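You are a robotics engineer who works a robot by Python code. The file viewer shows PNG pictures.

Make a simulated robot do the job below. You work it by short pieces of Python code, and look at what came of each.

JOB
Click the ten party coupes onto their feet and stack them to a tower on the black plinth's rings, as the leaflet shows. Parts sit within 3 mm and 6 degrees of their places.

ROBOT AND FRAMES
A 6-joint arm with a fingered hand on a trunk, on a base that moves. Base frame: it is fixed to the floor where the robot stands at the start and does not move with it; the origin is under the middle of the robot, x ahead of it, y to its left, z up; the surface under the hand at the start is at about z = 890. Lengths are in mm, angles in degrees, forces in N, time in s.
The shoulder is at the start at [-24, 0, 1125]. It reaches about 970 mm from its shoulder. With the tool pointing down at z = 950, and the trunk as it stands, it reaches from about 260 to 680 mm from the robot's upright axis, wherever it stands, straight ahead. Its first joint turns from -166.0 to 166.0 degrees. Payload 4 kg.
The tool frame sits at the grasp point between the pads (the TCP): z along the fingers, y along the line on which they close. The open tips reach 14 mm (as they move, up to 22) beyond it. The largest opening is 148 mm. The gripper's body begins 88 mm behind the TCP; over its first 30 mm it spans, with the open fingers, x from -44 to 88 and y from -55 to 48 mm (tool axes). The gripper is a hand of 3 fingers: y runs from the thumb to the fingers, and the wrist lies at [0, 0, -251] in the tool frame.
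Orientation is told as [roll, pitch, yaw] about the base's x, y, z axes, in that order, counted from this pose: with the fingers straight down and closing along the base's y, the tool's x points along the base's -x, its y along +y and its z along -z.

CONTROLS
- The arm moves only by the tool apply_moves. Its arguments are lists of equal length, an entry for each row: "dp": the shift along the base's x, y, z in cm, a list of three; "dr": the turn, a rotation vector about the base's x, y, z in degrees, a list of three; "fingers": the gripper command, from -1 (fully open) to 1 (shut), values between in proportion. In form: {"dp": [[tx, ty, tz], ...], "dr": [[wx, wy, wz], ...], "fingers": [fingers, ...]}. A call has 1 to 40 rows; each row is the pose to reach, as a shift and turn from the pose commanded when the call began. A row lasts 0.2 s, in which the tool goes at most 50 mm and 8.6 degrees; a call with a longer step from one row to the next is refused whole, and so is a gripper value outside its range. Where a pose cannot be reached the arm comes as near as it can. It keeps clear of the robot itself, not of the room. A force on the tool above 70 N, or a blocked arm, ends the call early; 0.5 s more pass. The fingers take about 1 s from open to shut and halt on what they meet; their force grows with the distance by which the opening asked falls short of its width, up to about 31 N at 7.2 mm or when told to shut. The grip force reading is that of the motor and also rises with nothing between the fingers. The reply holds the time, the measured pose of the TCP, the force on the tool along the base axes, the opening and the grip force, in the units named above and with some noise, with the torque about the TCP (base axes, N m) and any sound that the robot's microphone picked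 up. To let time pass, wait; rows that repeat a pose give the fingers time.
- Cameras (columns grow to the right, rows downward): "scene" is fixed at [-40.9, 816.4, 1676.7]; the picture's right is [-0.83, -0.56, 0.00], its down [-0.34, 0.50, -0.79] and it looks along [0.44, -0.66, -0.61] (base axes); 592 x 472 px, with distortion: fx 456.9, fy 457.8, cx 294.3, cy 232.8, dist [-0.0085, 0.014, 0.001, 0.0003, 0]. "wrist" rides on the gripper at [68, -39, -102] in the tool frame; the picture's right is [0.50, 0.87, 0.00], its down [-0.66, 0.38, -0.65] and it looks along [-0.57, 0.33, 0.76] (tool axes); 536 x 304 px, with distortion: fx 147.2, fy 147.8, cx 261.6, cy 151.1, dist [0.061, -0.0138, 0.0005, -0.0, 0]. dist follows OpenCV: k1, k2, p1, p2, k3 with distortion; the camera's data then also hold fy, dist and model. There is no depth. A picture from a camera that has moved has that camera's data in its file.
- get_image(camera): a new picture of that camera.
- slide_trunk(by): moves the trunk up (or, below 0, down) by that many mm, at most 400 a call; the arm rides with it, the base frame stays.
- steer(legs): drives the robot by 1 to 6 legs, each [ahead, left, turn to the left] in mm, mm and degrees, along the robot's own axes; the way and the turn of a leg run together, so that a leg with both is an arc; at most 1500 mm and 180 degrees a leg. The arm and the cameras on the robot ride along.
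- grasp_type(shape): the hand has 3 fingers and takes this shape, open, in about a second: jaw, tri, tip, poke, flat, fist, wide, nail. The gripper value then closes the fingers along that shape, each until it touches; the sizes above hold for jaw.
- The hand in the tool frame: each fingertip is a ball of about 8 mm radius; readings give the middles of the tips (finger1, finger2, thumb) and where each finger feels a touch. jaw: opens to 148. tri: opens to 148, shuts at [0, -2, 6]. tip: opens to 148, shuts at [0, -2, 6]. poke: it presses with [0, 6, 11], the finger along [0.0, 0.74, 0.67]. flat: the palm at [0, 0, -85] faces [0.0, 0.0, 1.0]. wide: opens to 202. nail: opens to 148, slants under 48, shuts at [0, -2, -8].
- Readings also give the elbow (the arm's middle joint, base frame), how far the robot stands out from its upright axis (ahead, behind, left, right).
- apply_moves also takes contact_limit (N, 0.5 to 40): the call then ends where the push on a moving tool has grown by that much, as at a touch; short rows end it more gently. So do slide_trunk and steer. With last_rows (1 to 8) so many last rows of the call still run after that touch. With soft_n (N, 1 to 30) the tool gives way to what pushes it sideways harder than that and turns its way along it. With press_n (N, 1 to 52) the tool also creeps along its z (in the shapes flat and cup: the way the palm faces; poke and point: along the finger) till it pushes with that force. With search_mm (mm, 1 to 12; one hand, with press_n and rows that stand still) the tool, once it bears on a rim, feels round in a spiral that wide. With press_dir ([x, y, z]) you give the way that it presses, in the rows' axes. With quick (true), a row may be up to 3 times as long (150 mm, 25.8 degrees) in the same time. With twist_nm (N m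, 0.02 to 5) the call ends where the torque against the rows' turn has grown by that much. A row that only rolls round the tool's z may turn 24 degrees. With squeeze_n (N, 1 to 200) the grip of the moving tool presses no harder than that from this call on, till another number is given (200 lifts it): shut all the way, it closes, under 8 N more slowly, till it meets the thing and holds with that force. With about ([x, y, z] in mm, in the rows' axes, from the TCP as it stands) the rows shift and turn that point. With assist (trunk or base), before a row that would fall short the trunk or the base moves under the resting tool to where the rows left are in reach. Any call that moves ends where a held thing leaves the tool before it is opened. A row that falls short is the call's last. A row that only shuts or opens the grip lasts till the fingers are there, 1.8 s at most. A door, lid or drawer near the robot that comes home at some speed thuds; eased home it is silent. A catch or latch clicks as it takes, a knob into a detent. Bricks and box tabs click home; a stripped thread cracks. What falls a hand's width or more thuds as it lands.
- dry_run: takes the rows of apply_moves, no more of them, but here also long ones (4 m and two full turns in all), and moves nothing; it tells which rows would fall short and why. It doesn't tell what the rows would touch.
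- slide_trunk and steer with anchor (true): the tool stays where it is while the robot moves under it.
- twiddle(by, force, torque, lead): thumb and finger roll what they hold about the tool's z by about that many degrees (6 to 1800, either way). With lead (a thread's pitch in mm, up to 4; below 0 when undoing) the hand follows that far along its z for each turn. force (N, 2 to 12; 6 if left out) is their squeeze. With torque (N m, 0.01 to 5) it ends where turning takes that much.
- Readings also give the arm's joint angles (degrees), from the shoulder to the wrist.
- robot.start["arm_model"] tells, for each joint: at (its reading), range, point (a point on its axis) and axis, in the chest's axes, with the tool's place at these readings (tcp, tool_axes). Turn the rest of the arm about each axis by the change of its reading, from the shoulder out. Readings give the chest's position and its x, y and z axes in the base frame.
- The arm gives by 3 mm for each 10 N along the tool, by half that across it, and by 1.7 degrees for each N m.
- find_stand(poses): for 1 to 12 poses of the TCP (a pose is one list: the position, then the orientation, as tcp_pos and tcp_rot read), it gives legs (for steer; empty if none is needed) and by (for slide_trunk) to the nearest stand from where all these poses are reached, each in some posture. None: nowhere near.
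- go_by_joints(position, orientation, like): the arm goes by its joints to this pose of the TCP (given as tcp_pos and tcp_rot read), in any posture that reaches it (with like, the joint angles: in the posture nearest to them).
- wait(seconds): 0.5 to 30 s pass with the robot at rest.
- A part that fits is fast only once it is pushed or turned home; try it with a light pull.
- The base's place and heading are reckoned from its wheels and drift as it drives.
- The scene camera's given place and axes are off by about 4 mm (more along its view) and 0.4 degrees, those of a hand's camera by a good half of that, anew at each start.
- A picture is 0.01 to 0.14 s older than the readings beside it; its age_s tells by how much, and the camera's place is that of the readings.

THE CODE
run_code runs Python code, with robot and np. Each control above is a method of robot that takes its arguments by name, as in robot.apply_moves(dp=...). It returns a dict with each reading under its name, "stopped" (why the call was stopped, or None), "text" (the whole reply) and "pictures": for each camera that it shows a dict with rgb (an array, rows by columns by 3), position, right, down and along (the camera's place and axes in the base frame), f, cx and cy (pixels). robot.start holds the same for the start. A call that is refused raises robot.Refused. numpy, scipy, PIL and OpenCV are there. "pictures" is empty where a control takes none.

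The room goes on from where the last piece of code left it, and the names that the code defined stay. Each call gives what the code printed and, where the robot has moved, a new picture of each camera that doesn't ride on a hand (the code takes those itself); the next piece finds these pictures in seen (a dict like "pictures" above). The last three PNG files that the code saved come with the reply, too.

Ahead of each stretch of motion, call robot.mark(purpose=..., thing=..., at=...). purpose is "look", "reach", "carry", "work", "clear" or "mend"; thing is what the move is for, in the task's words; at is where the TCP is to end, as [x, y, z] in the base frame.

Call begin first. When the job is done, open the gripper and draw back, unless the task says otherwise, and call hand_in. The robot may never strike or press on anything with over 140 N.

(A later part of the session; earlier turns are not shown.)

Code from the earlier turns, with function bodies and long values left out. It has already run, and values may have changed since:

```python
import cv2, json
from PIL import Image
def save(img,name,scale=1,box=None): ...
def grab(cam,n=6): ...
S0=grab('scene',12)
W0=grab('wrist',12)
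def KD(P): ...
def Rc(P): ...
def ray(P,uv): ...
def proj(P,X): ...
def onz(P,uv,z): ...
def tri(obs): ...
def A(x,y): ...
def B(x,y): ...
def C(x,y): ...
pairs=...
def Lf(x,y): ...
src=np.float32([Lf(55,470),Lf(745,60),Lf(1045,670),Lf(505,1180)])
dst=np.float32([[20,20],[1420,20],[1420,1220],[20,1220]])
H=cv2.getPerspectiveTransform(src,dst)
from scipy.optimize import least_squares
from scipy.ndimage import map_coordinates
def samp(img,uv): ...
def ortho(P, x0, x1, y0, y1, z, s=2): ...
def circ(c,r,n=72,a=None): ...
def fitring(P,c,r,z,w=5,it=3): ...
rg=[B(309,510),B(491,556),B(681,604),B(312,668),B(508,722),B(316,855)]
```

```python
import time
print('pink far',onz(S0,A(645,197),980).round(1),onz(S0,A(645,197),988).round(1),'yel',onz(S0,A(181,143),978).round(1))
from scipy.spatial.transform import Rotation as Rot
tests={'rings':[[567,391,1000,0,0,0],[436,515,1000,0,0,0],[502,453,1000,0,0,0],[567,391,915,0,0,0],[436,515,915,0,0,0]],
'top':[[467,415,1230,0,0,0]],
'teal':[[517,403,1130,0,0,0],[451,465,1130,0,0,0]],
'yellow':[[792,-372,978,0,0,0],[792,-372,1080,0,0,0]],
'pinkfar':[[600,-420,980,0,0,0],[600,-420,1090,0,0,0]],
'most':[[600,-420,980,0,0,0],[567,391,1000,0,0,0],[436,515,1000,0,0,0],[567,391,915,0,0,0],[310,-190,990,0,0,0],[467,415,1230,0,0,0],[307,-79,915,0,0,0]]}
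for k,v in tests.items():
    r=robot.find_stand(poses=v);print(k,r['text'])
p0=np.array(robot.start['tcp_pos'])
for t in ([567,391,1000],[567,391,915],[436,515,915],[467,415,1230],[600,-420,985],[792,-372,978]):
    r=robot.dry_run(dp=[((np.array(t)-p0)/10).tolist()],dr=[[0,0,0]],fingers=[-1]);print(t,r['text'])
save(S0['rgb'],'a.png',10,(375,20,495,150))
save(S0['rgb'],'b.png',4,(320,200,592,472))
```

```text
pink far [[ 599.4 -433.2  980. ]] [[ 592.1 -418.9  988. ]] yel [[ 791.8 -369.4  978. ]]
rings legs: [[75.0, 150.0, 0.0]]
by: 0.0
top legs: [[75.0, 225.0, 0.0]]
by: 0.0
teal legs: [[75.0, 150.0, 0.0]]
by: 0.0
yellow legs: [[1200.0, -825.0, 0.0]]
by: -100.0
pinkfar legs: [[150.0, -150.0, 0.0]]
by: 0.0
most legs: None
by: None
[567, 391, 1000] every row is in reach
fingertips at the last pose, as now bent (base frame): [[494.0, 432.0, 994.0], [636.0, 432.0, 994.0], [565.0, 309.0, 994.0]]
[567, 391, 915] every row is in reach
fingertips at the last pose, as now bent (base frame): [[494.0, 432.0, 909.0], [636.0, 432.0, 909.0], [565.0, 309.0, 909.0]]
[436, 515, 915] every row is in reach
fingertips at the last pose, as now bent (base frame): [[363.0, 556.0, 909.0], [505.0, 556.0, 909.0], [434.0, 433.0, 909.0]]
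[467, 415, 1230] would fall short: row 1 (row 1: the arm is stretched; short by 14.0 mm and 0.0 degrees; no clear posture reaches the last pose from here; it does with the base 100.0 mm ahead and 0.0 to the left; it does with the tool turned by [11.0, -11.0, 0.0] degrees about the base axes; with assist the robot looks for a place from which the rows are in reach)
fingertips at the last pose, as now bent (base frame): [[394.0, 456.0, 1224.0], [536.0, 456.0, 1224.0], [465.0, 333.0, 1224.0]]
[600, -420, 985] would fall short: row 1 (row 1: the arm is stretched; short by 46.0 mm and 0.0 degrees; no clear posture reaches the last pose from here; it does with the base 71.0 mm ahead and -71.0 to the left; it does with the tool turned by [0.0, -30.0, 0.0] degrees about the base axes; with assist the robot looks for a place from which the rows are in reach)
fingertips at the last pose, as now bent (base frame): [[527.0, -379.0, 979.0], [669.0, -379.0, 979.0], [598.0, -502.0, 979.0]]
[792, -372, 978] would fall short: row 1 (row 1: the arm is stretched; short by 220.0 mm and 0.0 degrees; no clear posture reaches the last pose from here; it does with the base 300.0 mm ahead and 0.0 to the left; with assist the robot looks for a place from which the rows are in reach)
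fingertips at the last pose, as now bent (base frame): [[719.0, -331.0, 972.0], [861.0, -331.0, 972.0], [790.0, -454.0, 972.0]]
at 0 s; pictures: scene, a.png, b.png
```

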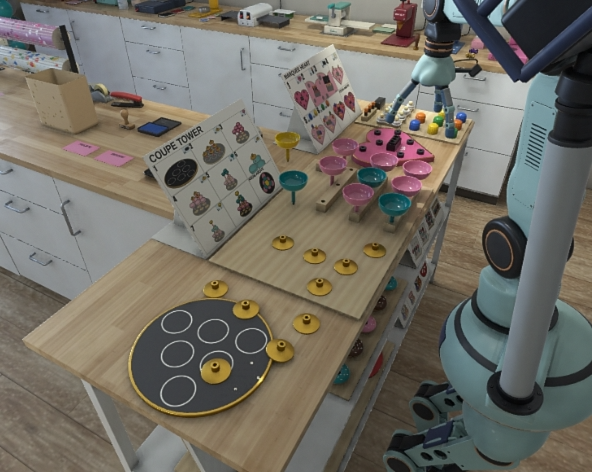

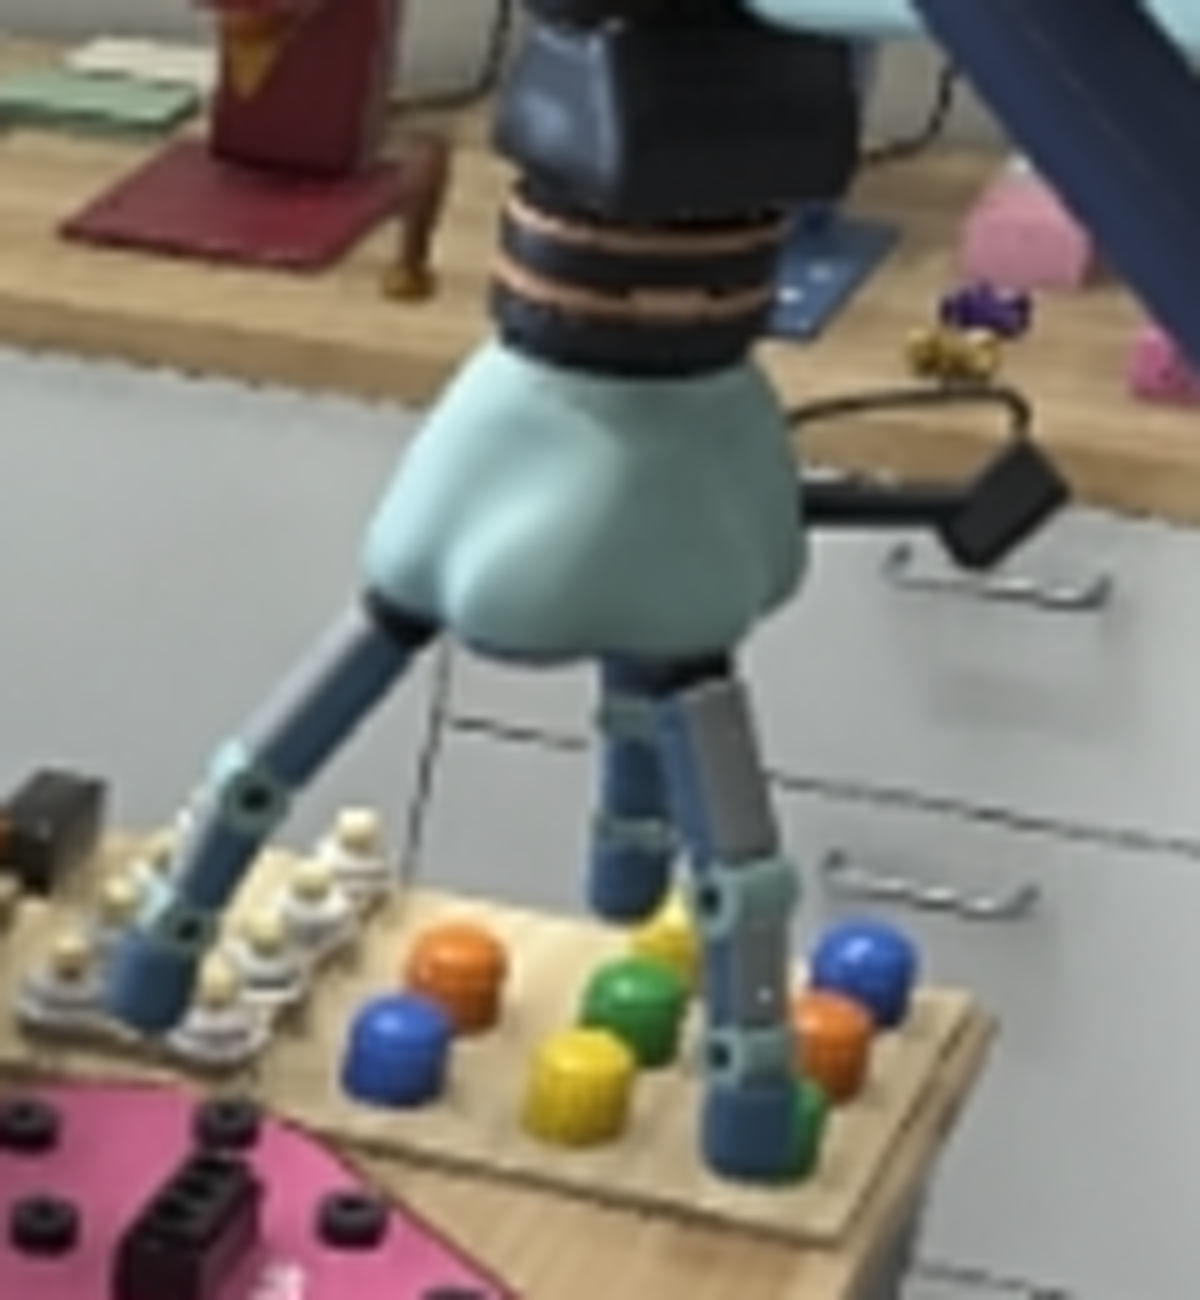

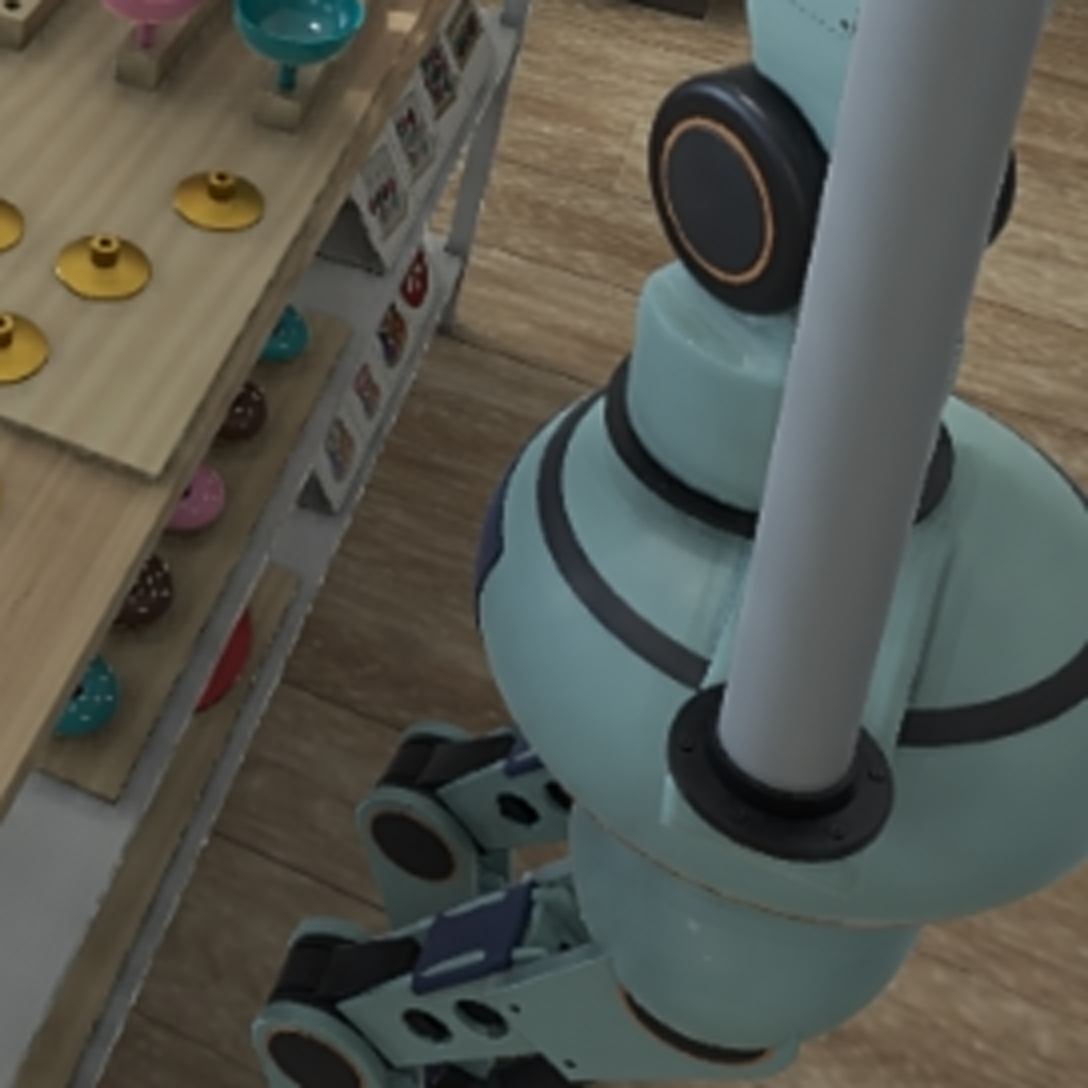

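```python
def Bb(x,y): return (320+(x+.5)/4-.5,200+(y+.5)/4-.5)
print('kneeR',tri([(S0,Bb(415,765)),(W0,C(1160,70))]))
print('kneeL',tri([(S0,Bb(315,965)),(W0,C(1370,220))]))
for nm,uv,zs in [('skirt front',Bb(478,570),(550,600,650,700)),('tableedge',Bb(0,800),(888,)),('tableedge2',Bb(450,0),(888,)),('leg foot',Bb(447,330),(0,)),('shelf1',Bb(250,540),(400,500,600)),('shelf2',Bb(300,600),(100,150,200))]:
    for z in zs: print(nm,onz(S0,uv,z).round(0))
for nm,v in {'y0':[[792,-372,978,0,0,0]],'y10':[[792,-372,978,0,-10,0]],'y20':[[792,-372,978,0,-20,0]],'y30':[[792,-372,978,0,-30,0]],'y45':[[792,-372,978,0,-45,0]],
  'x700':[[700,-372,978,0,0,0]],'x740':[[740,-372,978,0,0,0]],'x760':[[760,-372,978,0,0,0]],'x700c':[[720,0,978,0,0,0]],'x700l':[[700,400,978,0,0,0]]}.items():
    print(nm,robot.find_stand(poses=v)['text'].replace('\n',' '))
save(W0['rgb'],'a.png',6,(200,0,470,120))
```

```text
kneeR (array([  93.95467732, -104.35123102,  407.89744703]), [array([-0.5, -0.1]), array([ 0.2, -0.5])])
kneeL (array([ 85.18643755,  96.04309459, 421.19611997]), [array([1.7, 0.5]), array([-0.6,  1.3])])
skirt front [[ 101. -191.  550.]]
skirt front [[  95. -146.  600.]]
skirt front [[  89. -102.  650.]]
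skirt front [[ 82. -57. 700.]]
tableedge [[200. 374. 888.]]
tableedge2 [[ 273. -417.  888.]]
leg foot [[  344. -1044.     0.]]
shelf1 [[ 300. -244.  400.]]
shelf1 [[ 273. -161.  500.]]
shelf1 [[246. -78. 600.]]
shelf2 [[ 301. -449.  100.]]
shelf2 [[ 290. -409.  150.]]
shelf2 [[ 279. -369.  200.]]
y0 legs: [[150.0, -300.0, 0.0]] by: 0.0
y10 legs: [[150.0, -300.0, 0.0]] by: 0.0
y20 legs: [[150.0, -300.0, 0.0]] by: 0.0
y30 legs: [[150.0, -225.0, 0.0]] by: 0.0
y45 legs: [[150.0, -75.0, 0.0]] by: 0.0
x700 legs: [[150.0, -300.0, 0.0]] by: 0.0
x740 legs: [[150.0, -300.0, 0.0]] by: 0.0
x760 legs: [[150.0, -300.0, 0.0]] by: 0.0
x700c legs: [[150.0, -75.0, 0.0]] by: 0.0
x700l legs: [[375.0, 825.0, 0.0]] by: 0.0
at 0 s; pictures: scene, a.png
```

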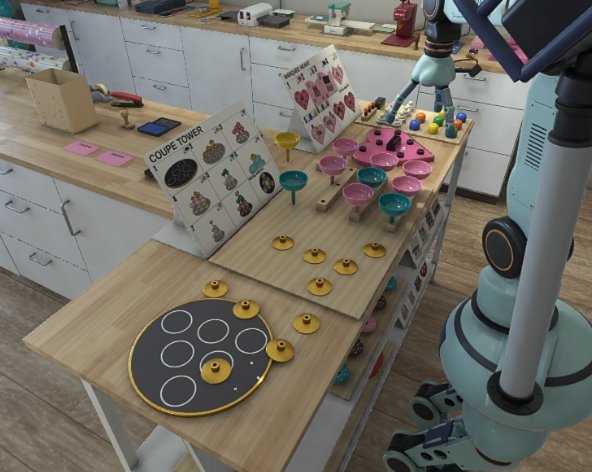

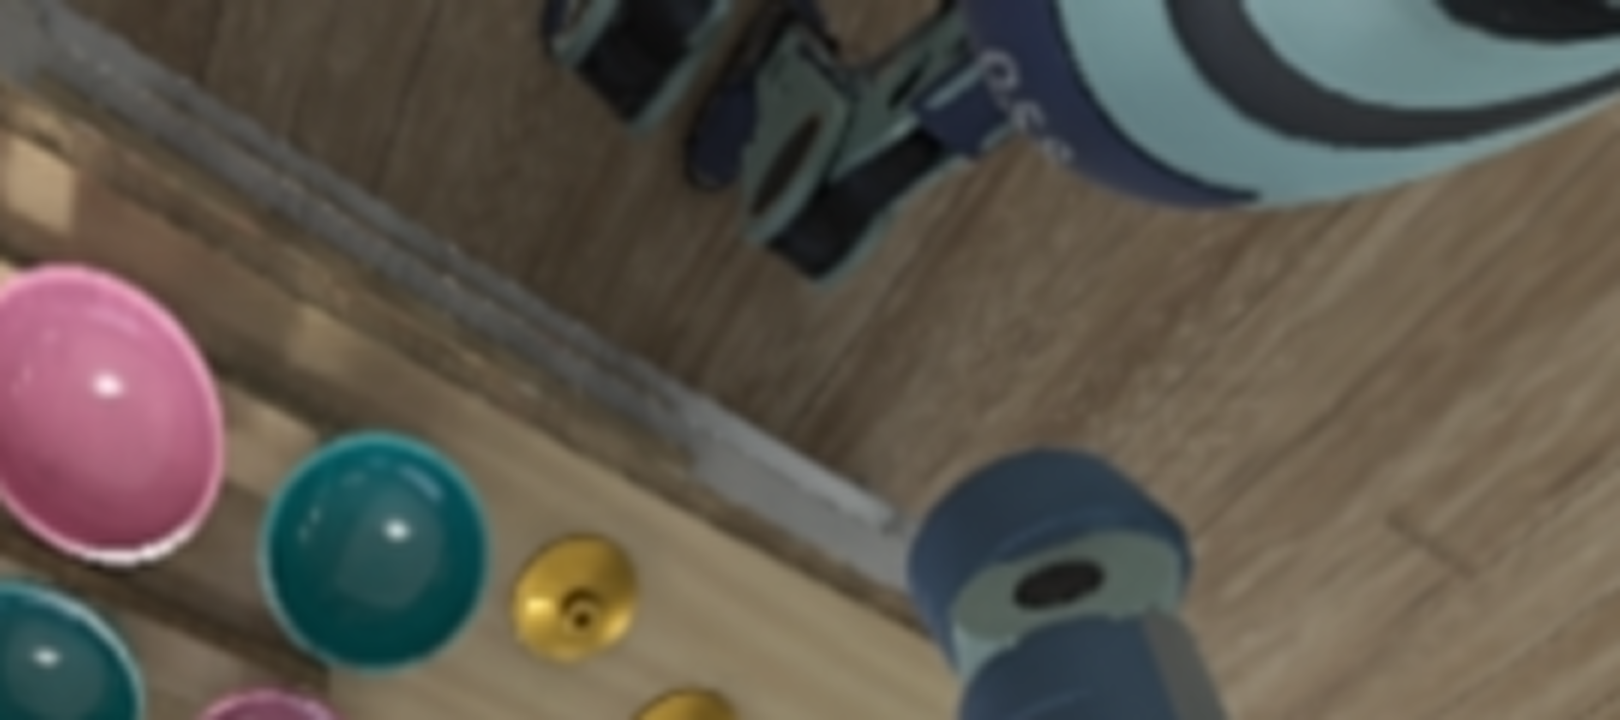

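```python
import re
def reach(t,base=(0,0),yaw=-43):
    t=np.array(t,float)-[base[0],base[1],0]
    mid=np.array([420,np.clip(t[1],-300,300),1080.])
    r=robot.dry_run(dp=[((mid-p0)/10).tolist(),((t-p0)/10).tolist()],dr=[[0,0,yaw]]*2,fingers=[-1]*2)
    s=r['text'].split('\n')[0]
    if 'every row' in s: return 'ok'
    m=re.search(r'\(row (\d): (.*?); short by ([\d.]+)',s)
    return (m.group(1),m.group(2)[:40],m.group(3)) if m else s[:100]
T={'fa':[307,-79,920],'fa_up':[307,-79,1020],'fb':[340,19,920],'pinkfar':[597,-428,982],'pinkfar_up':[590,-420,1040],'tealr':[311,-191,990],'tealr_up':[311,-191,1120],'R0':[567,391,915],'R0up':[567,391,1120],'R5up':[436,515,1120],'T0up':[517,403,1230],'T1up':[451,465,1230],'top':[467,415,1240]}
for base in [(0,0),(60,-10),(80,-10),(95,-10)]:
    print(base,{k:reach(v,base) for k,v in T.items()})
for base in [(130,-300),(130,-370),(150,-300)]:
    print(base,reach([792,-372,978],base),reach([785,-372,1040],base),reach([750,-372,1100],base))
```

```text
(0, 0) {'fa': 'ok', 'fa_up': 'ok', 'fb': 'ok', 'pinkfar': ('2', 'the arm is stretched', '44.0'), 'pinkfar_up': ('2', 'the arm is stretched', '40.0'), 'tealr': 'ok', 'tealr_up': 'ok', 'R0': 'ok', 'R0up': ('2', 'the arm is stretched', '27.0'), 'R5up': ('2', 'the arm is stretched', '14.0'), 'T0up': ('2', 'the arm is stretched', '43.0'), 'T1up': ('2', 'the arm is stretched', '38.0'), 'top': ('2', 'the arm is stretched', '20.0')}
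(60, -10) {'fa': 'ok', 'fa_up': 'ok', 'fb': 'ok', 'pinkfar': 'ok', 'pinkfar_up': 'ok', 'tealr': 'ok', 'tealr_up': 'ok', 'R0': 'ok', 'R0up': 'ok', 'R5up': 'ok', 'T0up': ('2', 'the arm is stretched', '6.0'), 'T1up': ('2', 'the arm is stretched', '4.0'), 'top': 'ok'}
(80, -10) {'fa': ('2', 'joint 3 at its end (1 is at the shoulder', '20.0'), 'fa_up': 'ok', 'fb': 'ok', 'pinkfar': 'ok', 'pinkfar_up': 'ok', 'tealr': 'ok', 'tealr_up': 'ok', 'R0': 'ok', 'R0up': 'ok', 'R5up': 'ok', 'T0up': 'ok', 'T1up': 'ok', 'top': 'ok'}
(95, -10) {'fa': ('2', 'joint 3 at its end (1 is at the shoulder', '34.0'), 'fa_up': 'ok', 'fb': ('2', 'joint 3 at its end (1 is at the shoulder', '8.0'), 'pinkfar': 'ok', 'pinkfar_up': 'ok', 'tealr': 'ok', 'tealr_up': ('2', "the arm would meet the robot's body", '16.0'), 'R0': 'ok', 'R0up': 'ok', 'R5up': 'ok', 'T0up': 'ok', 'T1up': 'ok', 'top': 'ok'}
(130, -300) ok ok ok
(130, -370) ok ok ok
(150, -300) ok ok ok
at 0 s; pictures: scene
```

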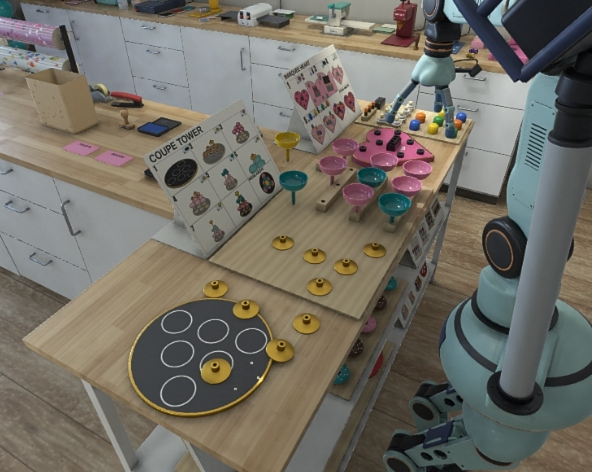

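```python
R_0=np.diag([-1.,1,-1])
def Rtool(rpy): return Rot.from_euler('xyz',rpy,degrees=True).as_matrix()@R_0
class St: pass
st=St(); st.p=np.array(robot.start['tcp_pos'],float); st.R=Rot.from_euler('xyz',[0,0,0],degrees=True); st.g=-1.; st.last=robot.start; st.log=[]
def gval(r): return float(np.clip(1-2*(r-8)/74,-1,1))
def curve(pts,blend=60):
    pts=[np.array(p,float) for p in pts]; out=[pts[0]]
    bl=blend if hasattr(blend,'__len__') else [blend]*len(pts)
    for i in range(1,len(pts)-1):
        a,b,c=pts[i-1],pts[i],pts[i+1]
        la=np.linalg.norm(b-a);lc=np.linalg.norm(c-b)
        da=min(bl[i-1],la*(1 if i==1 else .5));dc=min(bl[i-1],lc*(1 if i==len(pts)-2 else .5))
        s=b+(a-b)/la*da;e=b+(c-b)/lc*dc
        for t in np.linspace(0,1,15): out.append((1-t)**2*s+2*t*(1-t)*b+t*t*e)
    out.append(pts[-1]); out=np.array(out)
    s=np.r_[0,np.cumsum(np.linalg.norm(np.diff(out,axis=0),axis=1))]
    return out,s
def plan(pts,rot=None,g=None,vmax=46,acc=16,dec=11,blend=60,rspan=(0,1),gspan=(0,1),hold=0,nmin=1):
    out,s=curve([st.p]+list(pts),blend);L=s[-1]
    R1=st.R if rot is None else Rot.from_euler('xyz',[0,0,rot] if np.isscalar(rot) else rot,degrees=True)
    rv=(R1*st.R.inv()).as_rotvec(degrees=True); g1=st.g if g is None else g
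    sm=lambda u,sp:np.clip((u-sp[0])/(sp[1]-sp[0]),0,1)
    for n in range(nmin,41):
        k=np.arange(n);v=np.minimum(np.minimum(acc*(k+.7),dec*(n-k-.5)),vmax)
        if v.sum()<L and n<40: continue
        u=np.cumsum(v)/v.sum()
        ur=sm(u,rspan)
        if np.linalg.norm(rv)*np.diff(np.r_[0,ur]).max()<=8.3: break
    Pp=np.stack([np.interp(u*L,s,out[:,i]) for i in range(3)],1)
    dp=(Pp-st.p)/10;dr=ur[:,None]*rv;gg=st.g+(g1-st.g)*sm(u,gspan)
    for _ in range(hold): dp=np.r_[dp,dp[-1:]];dr=np.r_[dr,dr[-1:]];gg=np.r_[gg,gg[-1]]
    return dict(dp=dp.round(4).tolist(),dr=dr.round(4).tolist(),fingers=np.round(gg,4).tolist())
def show(r):
    print('t',r['time_s'],'tcp',r['tcp_pos'],r['tcp_rot'],'F',r['contact_force'],'T',r['wrist_torque'],'w',r['grip_width'],r['gripper_force'],'tips',r['fingertips'],'base',r['robot x, y, heading'],'stop',r['stopped'])
    known=('time_s','tcp_pos','tcp_rot','contact_force','wrist_torque','grip_width','gripper_force','shape','fingertips','joint angles','elbow','trunk travel','robot x','stands out','chest ')
    for l in r['text'].split('\n'):
        if not l.startswith(known): print('   >',l)
def run(rows,quiet=False,**kw):
    r=robot.apply_moves(**rows,**kw)
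    st.p=st.p+np.array(rows['dp'][-1])*10; st.R=Rot.from_rotvec(rows['dr'][-1],degrees=True)*st.R; st.g=rows['fingers'][-1]
    st.last=r; st.log.append((st.p.copy(),r['tcp_pos'],r['tcp_rot'],r['stopped']))
    if not quiet: show(r); print('   cmd',st.p.round(1),'err',(np.array(r['tcp_pos'])-st.p).round(1))
    return r
def go(pts,rot=None,g=None,kw={},check=True,**k):
    rows=plan(pts,rot,g,**k)
    if check:
        d=robot.dry_run(**rows)['text']
        if 'every row is in reach' not in d: raise RuntimeError(d)
    return run(rows,**kw)
V={'W0':W0,'S0':S0}
def snap(name,cam='wrist',n=8):
    P=grab(cam,n);P['read']=st.last;V[name]=P;return P
robot.mark(purpose='reach',thing='gold foot',at=[307,-79,925])
r=go([[300,-100,1110],[307,-79,1000]],rot=-43,g=gval(26),rspan=(0,.85),gspan=(0,.7))
print(r['text'],r['pictures'].keys())
P=snap('fa1');print(P['position'],P['along'])
save(P['rgb'],'a.png',3)
```

```text
t 2.5 tcp [305.0, -79.4, 999.2] [-0.2, -0.3, -43.0] F [0.5, 0.5, 0.8] T [-0.01, -0.03, -0.03] w 34.2 0.1 tips [[16.3, 8.7, 2.5], [-15.6, 9.1, 2.6], [0.2, -21.9, 4.8]] base [-1.7, 0.4, 0.1] stop None
   > joints allow a turn about the tool's z of: [230.0, -110.0]
   cmd [ 307.  -79. 1000.] err [-2.  -0.4 -0.8]
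time_s: 2.5
tcp_pos: [305.0, -79.4, 999.2]
tcp_rot: [-0.2, -0.3, -43.0]
contact_force: [0.5, 0.5, 0.8]
wrist_torque: [-0.01, -0.03, -0.03]
grip_width: 34.2
gripper_force: 0.1
shape: jaw
fingertips: [[16.3, 8.7, 2.5], [-15.6, 9.1, 2.6], [0.2, -21.9, 4.8]]
joint angles: [14.0, 0.3, 0.0, 132.3, 2.5, 39.9, -62.7]
elbow: [64.3, -10.8, 1490.0]
joints allow a turn about the tool's z of: [230.0, -110.0]
trunk travel left (down, up): [-275.0, 42.0]
robot x, y, heading: [-1.7, 0.4, 0.1]
stands out: [369.0, 278.0, 351.0, 260.0]
chest position: [-53.8, -0.5, 1129.3]
chest axes: [[0.9912, 0.0, -0.1322], [0.0, 1.0, 0.0], [0.1322, 0.0, 0.9912]] dict_keys([])
[ 229.6  -60.2 1101.9] [ 0.6365 -0.152  -0.7562]
at 2 s; pictures: scene, a.png
```

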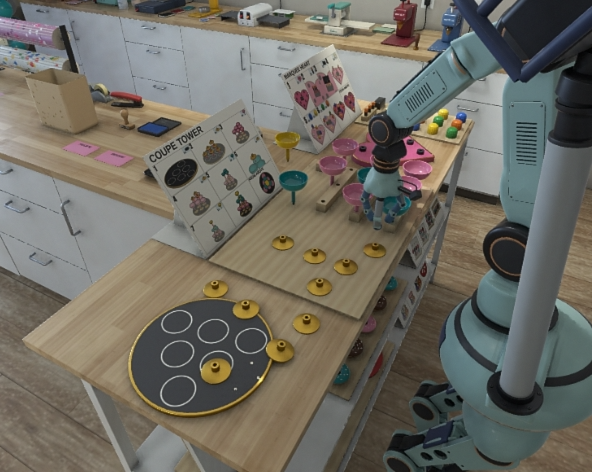

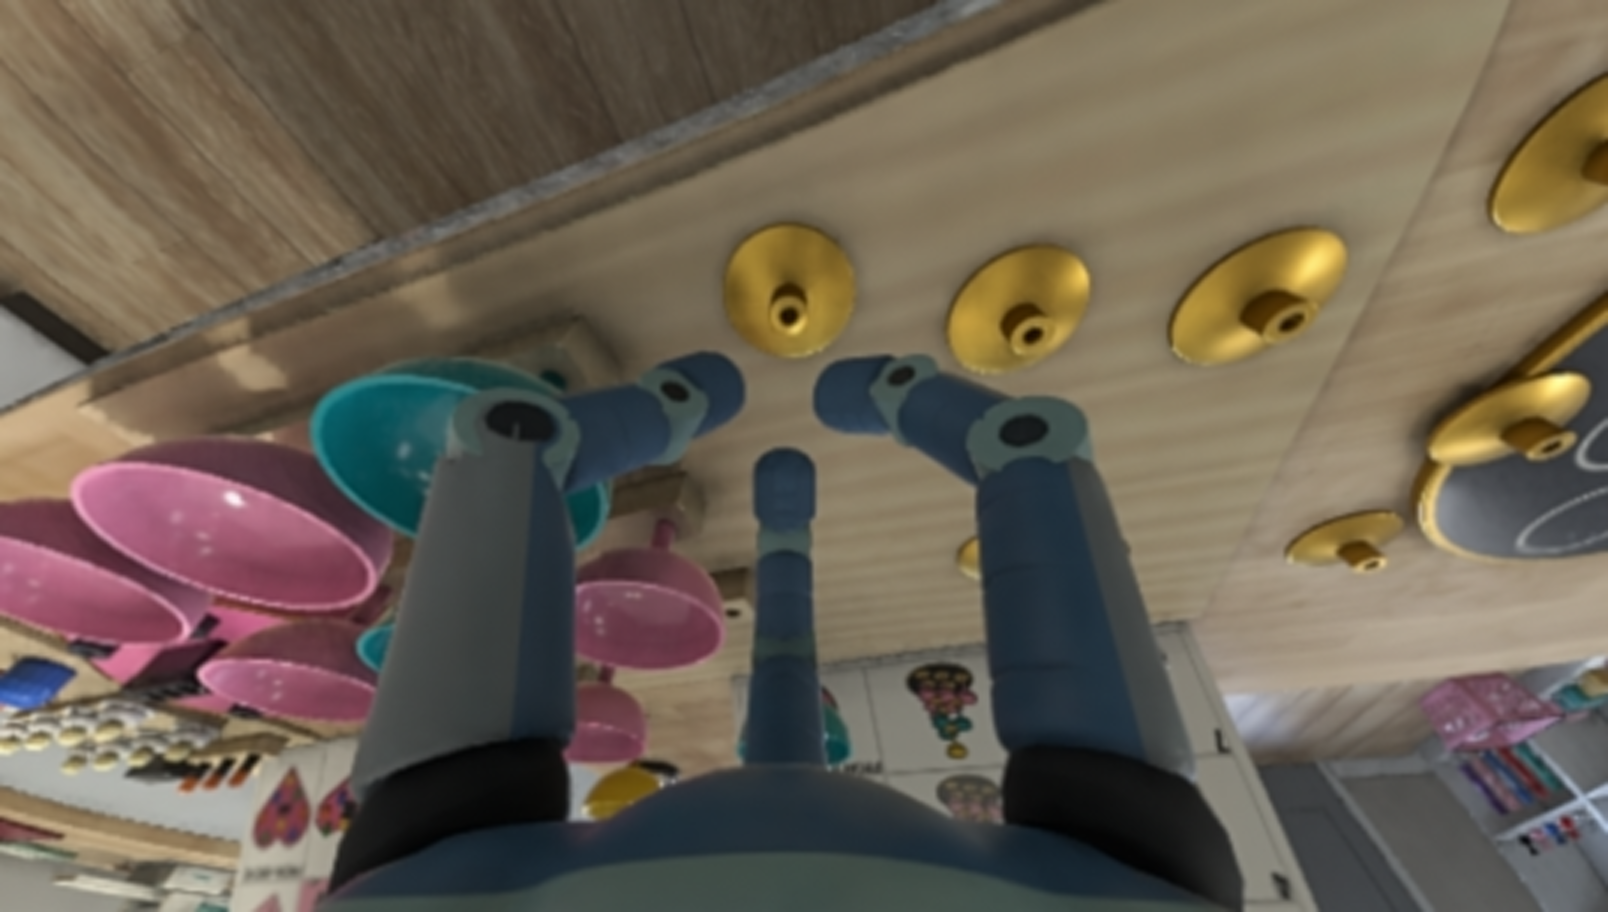

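```python
MP=np.array([68,-39,-102.])
mr=np.array([.5,np.sqrt(3)/2,0]);ma=np.array([-.5668,.3273,.756]);ma/=np.linalg.norm(ma);ma-=mr*(ma@mr);MR=np.array([mr,np.cross(ma,mr),ma]) # rows cam axes in tool
def toolpose(P):
    Rt=Rc(P).T@MR   # tool axes as columns
    return P['position']-Rt@MP,Rt
def rpy(Rt): return Rot.from_matrix(Rt@R_0).as_euler('xyz',degrees=True)
for k in ('W0','fa1'):
    p,Rt=toolpose(V[k]);print(k,p.round(2),rpy(Rt).round(2))
for i in range(3): print(robot.get_image(camera='wrist')['pictures']['wrist']['position'])
def darkdot(P,uv,rad=2.0):
    g=cv2.GaussianBlur(P['rgbf'][...,:2].mean(2),(0,0),0.5)
    uv=np.array(uv,float)
    d=np.arange(-rad,rad+.01,.05);X,Y=np.meshgrid(d,d)
    v=samp(g,np.stack([X+uv[0],Y+uv[1]],-1)); v[X**2+Y**2>rad**2]=999
    i=np.unravel_index(v.argmin(),v.shape)
    return uv+[X[i],Y[i]]
P=V['fa1']
def W3(x,y): return ((x+.5)/3-.5,(y+.5)/3-.5)
for nm,uv in {'f_a':W3(788,315),'f_b':W3(1031,334),'f_e':W3(1290,321),'f_g':W3(1551,444),'f_h':W3(1372,565),'hole1':W3(733,612)}.items():
    u=darkdot(P,uv,1.2);a=darkdot(S0,pairs[nm][0],1);b=darkdot(W0,pairs[nm][1],1)
    print(nm,tri([(P,u),(W0,b)]),tri([(P,u),(S0,a)]))
save(P['rgb'],'a.png',10,(230,60,380,180))
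save(S0['rgb'],'b.png',14,(195,290,300,390))
```

```text
W0 [ 273.99 -211.93 1226.84] [-0.08  0.    0.01]
fa1 [305.76 -78.68 999.89] [ -0.27  -0.14 -43.09]
[ 229.6  -60.2 1101.9]
[ 229.6  -60.2 1101.9]
[ 229.6  -60.2 1101.9]
f_a (array([306.12205986, -79.11642303, 920.81863908]), [array([-0. , -0.1]), array([-0.,  0.])]) (array([307.85552933, -79.21791341, 919.58523277]), [array([0.2, 0.8]), array([0.3, 0.2])])
f_b (array([338.31649718,  20.67423639, 920.35962641]), [array([-1.1, -0.7]), array([0.2, 0.5])]) (array([340.02139431,  22.11457788, 920.44778424]), [array([0. , 0.3]), array([0.1, 0.1])])
f_e (array([353.62879098, 112.11741165, 927.6098202 ]), [array([-1.9,  0.1]), array([0.4, 0.2])]) (array([358.44889565, 121.1372975 , 920.35735167]), [array([ 0. , -0.5]), array([-0.1, -0.2])])
f_g (array([439.35033328, 237.77023223, 938.18373189]), [array([-4.3,  0.6]), array([1. , 0.2])]) (array([461.39229845, 276.46954221, 919.17222521]), [array([ 0.1, -1. ]), array([-0.3, -0.6])])
f_h (array([544.59159972, 230.99477071, 924.37466857]), [array([-4. , -0.3]), array([1. , 0.5])]) (array([569.61258373, 260.36182536, 910.71435775]), [array([ 0. , -0.5]), array([-0.2, -0.4])])
hole1 (array([ 520.68685944, -171.02758286,  926.05650974]), [array([-0.3, -0.3]), array([0.1, 0.3])]) (array([ 527.90367688, -172.90587898,  922.64699842]), [array([ 0., -0.]), array([-0., -0.])])
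at 2 s; pictures: a.png, b.png
```

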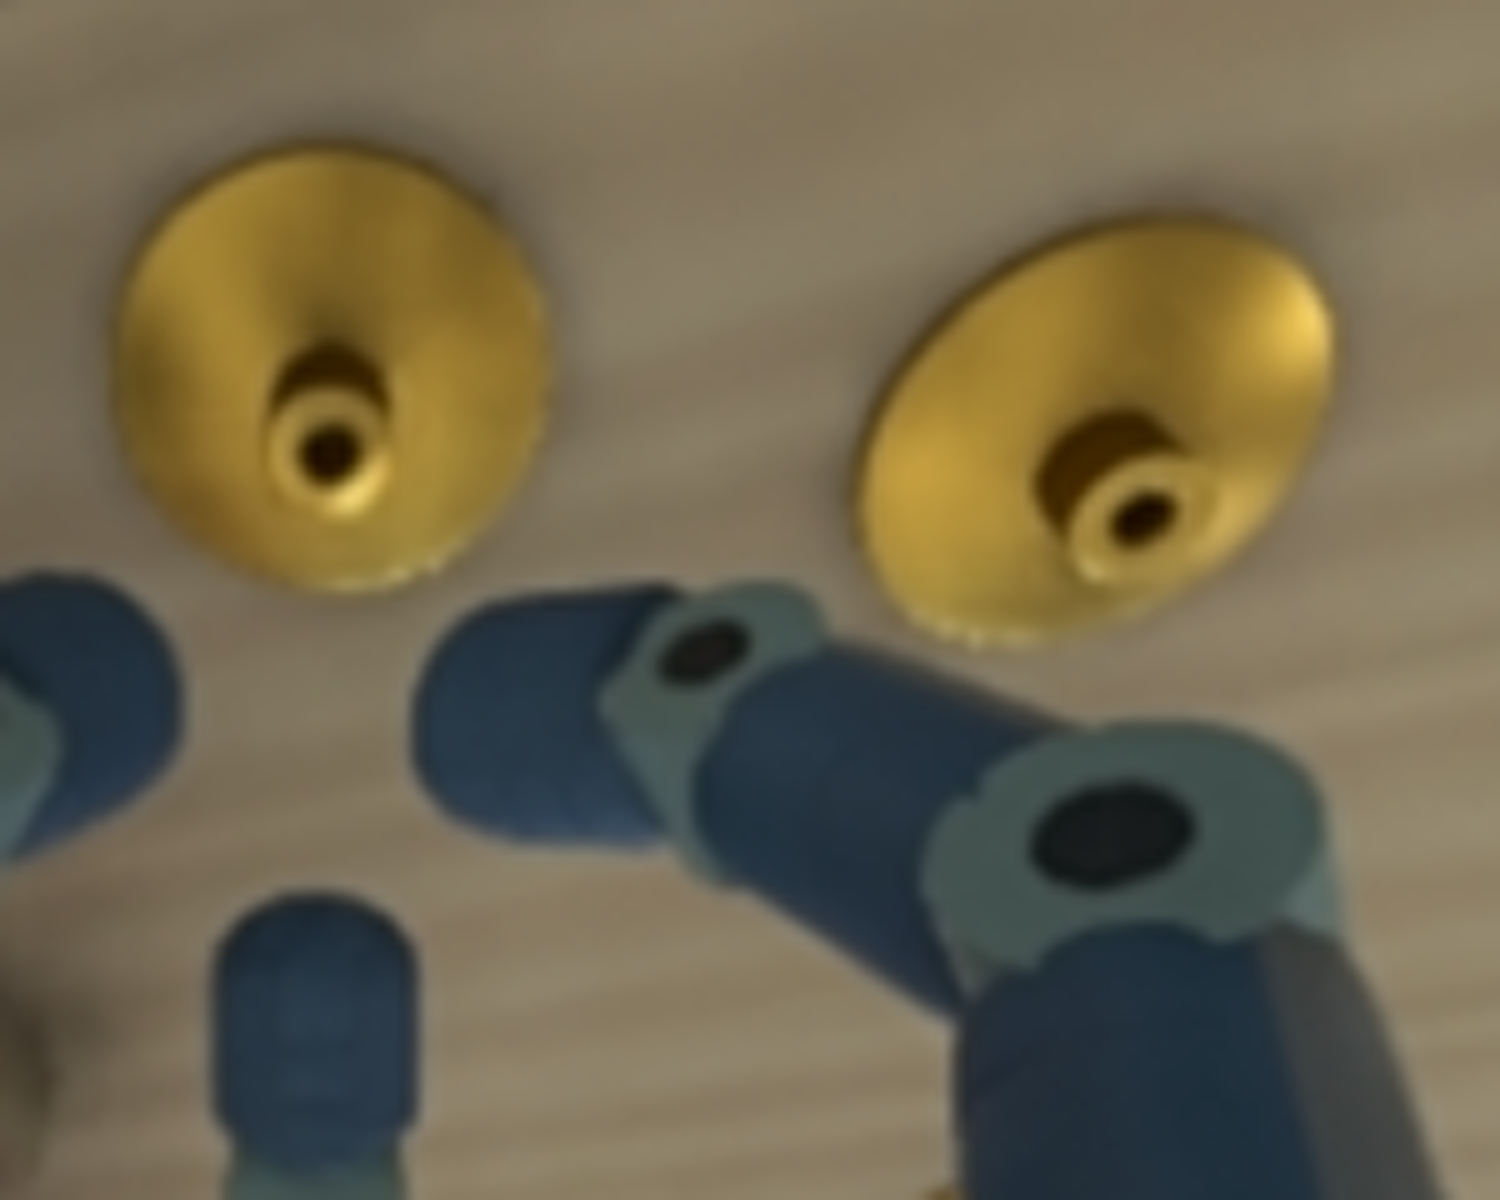

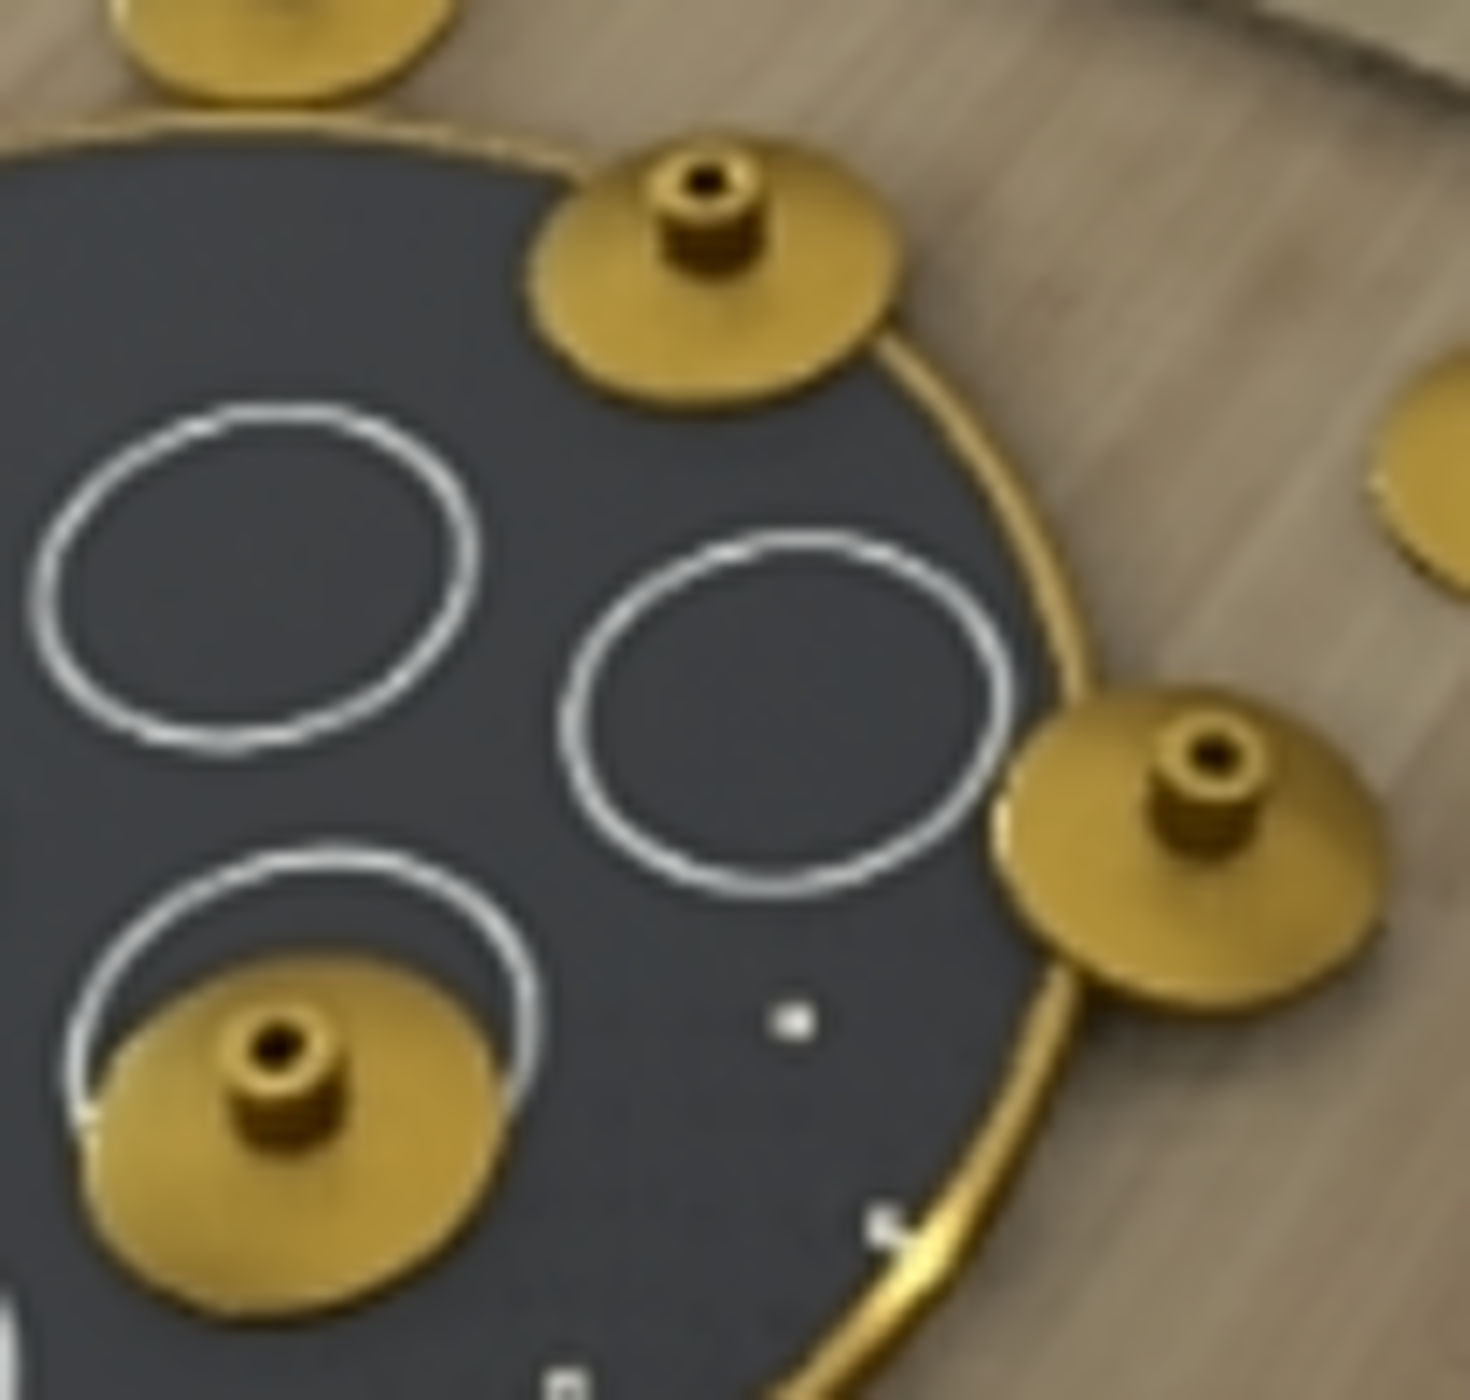

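```python
lib=r'''
from scipy.spatial import ConvexHull
from scipy.interpolate import PchipInterpolator
CAL={'w':np.zeros(6),'s':np.zeros(6),'wf':np.zeros(3)}
SH={'fr':30.,'fh':22.,'ft':1.5,'cr':43.,'b1':41.5,'b2':37.,'b3':30.,'b4':20.,'rr':33.,'ch':94.}
def cal(P,CAL_=None):
    c=CAL_ or CAL; isw=P['f']<200
    d=c['w'] if isw else c['s']; R=Rc(P)
    Q=dict(P); Q['position']=P['position']+d[:3]@R
    R2=Rot.from_rotvec(d[3:],degrees=True).as_matrix().T@R
    Q['right'],Q['down'],Q['along']=R2
    if isw: Q['f']=P['f']*(1+c['wf'][0]/100);Q['fy']=P['fy']*(1+c['wf'][0]/100);Q['cx']=P['cx']+c['wf'][1];Q['cy']=P['cy']+c['wf'][2]
    return Q
def profile(kind,sh=None):
    sh=sh or SH
    if kind=='foot':   # origin at underside
        return np.array([0,sh['ft'],9.]),np.array([sh['fr'],sh['fr'],9.])
    h=np.array([0,-9,-18,-26,-32.]);r=np.array([sh['cr'],sh['b1'],sh['b2'],sh['b3'],sh['b4']])
    hh=np.linspace(0,-32,33);return hh,PchipInterpolator(h[::-1],r[::-1])(hh)
def frame(o):
    t=o[3:5] if len(o)>3 else (0,0)
    return Rot.from_rotvec([t[0],t[1],0],degrees=True).as_matrix()
def chroma(c):
    c=c+6.;return c/c.sum(-1,keepdims=True)
def iscol(c,col):
    r,g,b=np.moveaxis(chroma(c),-1,0)
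    if col in('gold','yellow'): return (b<.2)&(r>.39)&(g>.3)
    if col=='pink': return (r>.385)&(g<.3)&(b>g*.97)
    if col=='teal': return (r<.25)&(g>.35)&(b<g*1.15)
def hull(Q,kind,o,step=1.0):
    h,r=profile(kind);X=np.concatenate([circ([0,0,a],b,120) for a,b in zip(h,r)])@frame(o).T+o[:3]
    u=proj(Q,X);c=u[ConvexHull(u).vertices];c=np.r_[c,c[:1]]
    s=np.r_[0,np.cumsum(np.linalg.norm(np.diff(c,axis=0),axis=1))];n=max(int(s[-1]/step),12)
    t=np.linspace(0,s[-1],n,endpoint=False);p=np.c_[np.interp(t,s,c[:,0]),np.interp(t,s,c[:,1])]
    d=np.roll(p,-1,0)-np.roll(p,1,0);nn=np.c_[d[:,1],-d[:,0]];nn/=np.linalg.norm(nn,axis=1)[:,None]
    if ((p-p.mean(0))*nn).sum()<0: nn=-nn
    return p,nn
def sdist(Q,kind,o,uv,sh=None):
    F=frame(o);d=ray(Q,uv)@F;c=(Q['position']-o[:3])@F
    h,r=profile(kind,sh);t=(h[None]-c[2])/d[:,2:3]
    return (np.hypot(c[0]+t*d[:,:1],c[1]+t*d[:,1:2])-r).min(1)
def valid(Q,p,m=5):
    H,W=Q['rgb'].shape[:2];return (p[:,0]>m)&(p[:,0]<W-m)&(p[:,1]>m)&(p[:,1]<H-m)
def infront(Q,o):
    c=(np.array(o[:3])-Q['position'])@Rc(Q).T
    return c[2]>60 and np.hypot(c[0],c[1])/c[2]<1.6
def edges(P,kind,col,o,w=3.5):
    Q=cal(P);o=np.array(o,float)
    if not infront(Q,o): return np.zeros((0,2)),np.zeros(0)
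    p,n=hull(Q,kind,o);k=valid(Q,p);p,n=p[k],n[k]
    if len(p)==0: return np.zeros((0,2)),np.zeros(0)
    s=np.arange(-w,w+.01,.25);c=samp(P['rgbf'],p[:,None]+s[None,:,None]*n[:,None]).clip(0,255)
    ci=c[:,s<-w+1.3].mean(1);co=c[:,s>w-1.3].mean(1)
    ok=iscol(ci,col)&~iscol(co,col)
    # colour direction that ignores brightness of the background
    e=co/np.linalg.norm(co+1e-6,axis=1)[:,None];d=ci-e*(ci*e).sum(1)[:,None];nd=np.linalg.norm(d,axis=1);ok&=nd>14
    f=(c*d[:,None]).sum(2)/(nd**2+1e-9)[:,None]
    g=-np.gradient(f,axis=1);g=np.clip(g-.35*g.max(1,keepdims=True),0,None)
    i=g.argmax(1);g[np.abs(s[None]-s[i][:,None])>1.3]=0
    x=(g*s).sum(1)/(g.sum(1)+1e-9);ok&=np.abs(x)<w-1
    uv=(p+x[:,None]*n)[ok];n=n[ok]
    if len(uv)==0: return np.zeros((0,2)),np.zeros(0)
    sc=np.abs(sdist(Q,kind,o,uv+.5*n)-sdist(Q,kind,o,uv-.5*n))
    return uv,1/np.maximum(sc,.2)
def ringpts(P,o,w=3.):
    Q=cal(P);o=np.array(o,float)
    if not infront(Q,o): return np.zeros((0,2)),np.zeros(0)
    p=proj(Q,circ(o,SH['rr'],100));d=np.roll(p,-1,0)-np.roll(p,1,0);n=np.c_[d[:,1],-d[:,0]];n/=np.linalg.norm(n,axis=1)[:,None]
    k=valid(Q,p);p,n=p[k],n[k]
    if len(p)==0: return np.zeros((0,2)),np.zeros(0)
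    s=np.arange(-w,w+.01,.25);c=samp(P['rgbf'],p[:,None]+s[None,:,None]*n[:,None]);v=c[...,2]
    i=v.argmax(1);bg=np.maximum(v[:,0],v[:,-1]);pk=v.max(1);cp=c[np.arange(len(i)),i]
    ok=(pk-bg>22)&(np.abs(s[i])<w-1)&(np.abs(cp[:,0]-cp[:,2])<.22*pk)
    g=np.clip(v-(bg+.4*(pk-bg))[:,None],0,None);x=(g*s).sum(1)/(g.sum(1)+1e-9)
    uv=(p+x[:,None]*n)[ok];n=n[ok]
    if len(uv)==0: return np.zeros((0,2)),np.zeros(0)
    f=lambda u:np.hypot(*(onz(Q,u,o[2])[:,:2]-o[:2]).T)
    return uv,1/np.maximum(np.abs(f(uv+.5*n)-f(uv-.5*n)),.2)
def holept(P,o,rad=1.6):
    Q=cal(P);o=np.array(o,float)
    if not infront(Q,o): return None
    top=o[:3]+frame(o)[:,2]*SH['fh'];u=proj(Q,top)[0]
    if not valid(Q,u[None],8)[0]: return None
    g=P['rgbf'][...,:2].mean(2)
    off=proj(Q,circ([0,0,0],5.8,24)@frame(o).T+top)-u; inn=np.concatenate([(proj(Q,circ([0,0,0],r,12)@frame(o).T+top)-u) for r in (1,2,3)])
    d=np.arange(-rad,rad+.01,.1);X,Y=np.meshgrid(d,d);c=np.stack([X,Y],-1)+u
    lg=np.log(g+15)
    sc=samp(lg,c[:,:,None]+off).mean(2)-samp(lg,c[:,:,None]+inn).mean(2)
    i=np.unravel_index(sc.argmax(),sc.shape)
    if sc[i]<.3 or max(abs(X[i]),abs(Y[i]))>rad-.05 or iscol(samp(P['rgbf'],c[i]+off),'gold').mean()<.8: return None
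    return c[i]
def ringxy(pl):
    # pl: x,y,z,angle,spacing
    a=np.radians(pl[3]);e=np.array([np.cos(a),np.sin(a)]);f=np.array([-e[1],e[0]]);s=pl[4];h=s*np.sqrt(3)/2
    L=[(s,-2*h/3),(0,-2*h/3),(-s,-2*h/3),(s/2,h/3),(-s/2,h/3),(0,4*h/3)]
    return np.array([[*(pl[:2]+u*e+v*f),pl[2]] for u,v in L])
def overlay(P,objs,name,scale=3,box=None,pts=None):
    Q=cal(P);img=P['rgb'];x0=y0=0
    if box: img=img[box[1]:box[3],box[0]:box[2]];x0,y0=box[:2]
    im=cv2.resize(np.ascontiguousarray(img),None,fx=scale,fy=scale,interpolation=cv2.INTER_CUBIC)
    def dots(u,c):
        for a in u: cv2.circle(im,(int(round((a[0]-x0+.5)*scale-.5)),int(round((a[1]-y0+.5)*scale-.5))),1,c,-1)
    for kind,o in objs:
        o=np.array(o,float)
        if not infront(Q,o): continue
        if kind=='ring': dots(proj(Q,circ(o,SH['rr'],40)),(255,0,0))
        else:
            dots(hull(Q,kind,o,2.5)[0],(0,255,0))
            if kind=='foot': dots(proj(Q,o[:3]+frame(o)[:,2]*SH['fh']),(255,255,255))
            else: dots(proj(Q,[o[:3]-frame(o)[:,2]*h for h in (SH['ch'],SH['ch']-20,SH['ch']-40)]),(255,255,255))
    if pts is not None: dots(pts,(0,0,255))
    Image.fromarray(im).save(name)
'''
exec(lib)
OB={}
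for k,p in {'fa':(307,-79,898),'fb':(340,21,898),'fc':(428,29,897),'fd':(529,30,896),'fe':(358.5,120,898),'ff':(326,226,888),'fg':(461,275,896),'fh':(570,259,887)}.items(): OB[k]=dict(kind='foot',col='gold',o=np.array([*p,0,0.]))
OB['fj']=dict(kind='foot',col='gold',o=np.r_[onz(S0,B(499,724),918)[0]-[0,0,22],0,0])
OB['fi']=dict(kind='foot',col='gold',o=np.r_[onz(S0,B(833,620),913)[0]-[-2,-2,22],6,-6])
for k,c,p in [('t_r','teal',(311,-191,989)),('p_r2','pink',(321,-296,989)),('p_r3','pink',(331,-401,989)),('p_m','pink',(417,-182,989)),('t_m','teal',(427,-287,989)),('p_m3','pink',(437,-392,989)),('t_l','teal',(612,-143,987)),('p_l','pink',(560,-287,988)),('p_f','pink',(599,-432,980)),('yel','yellow',(792,-370,978))]:
    OB[k]=dict(kind='cup',col=c,o=np.array([*p,0,0.]))
PL=np.array([466.3,415,895,16.8,89.8])
def allobjs(): return [(v['kind'],v['o']) for v in OB.values()]+[('ring',o) for o in ringxy(PL)]
overlay(S0,allobjs(),'a.png',4,(115,120,445,425));overlay(W0,allobjs(),'b.png',5,(110,0,400,220));overlay(V['fa1'],allobjs(),'c.png',3)
```

```text
at 2 s; pictures: a.png, b.png, c.png
```

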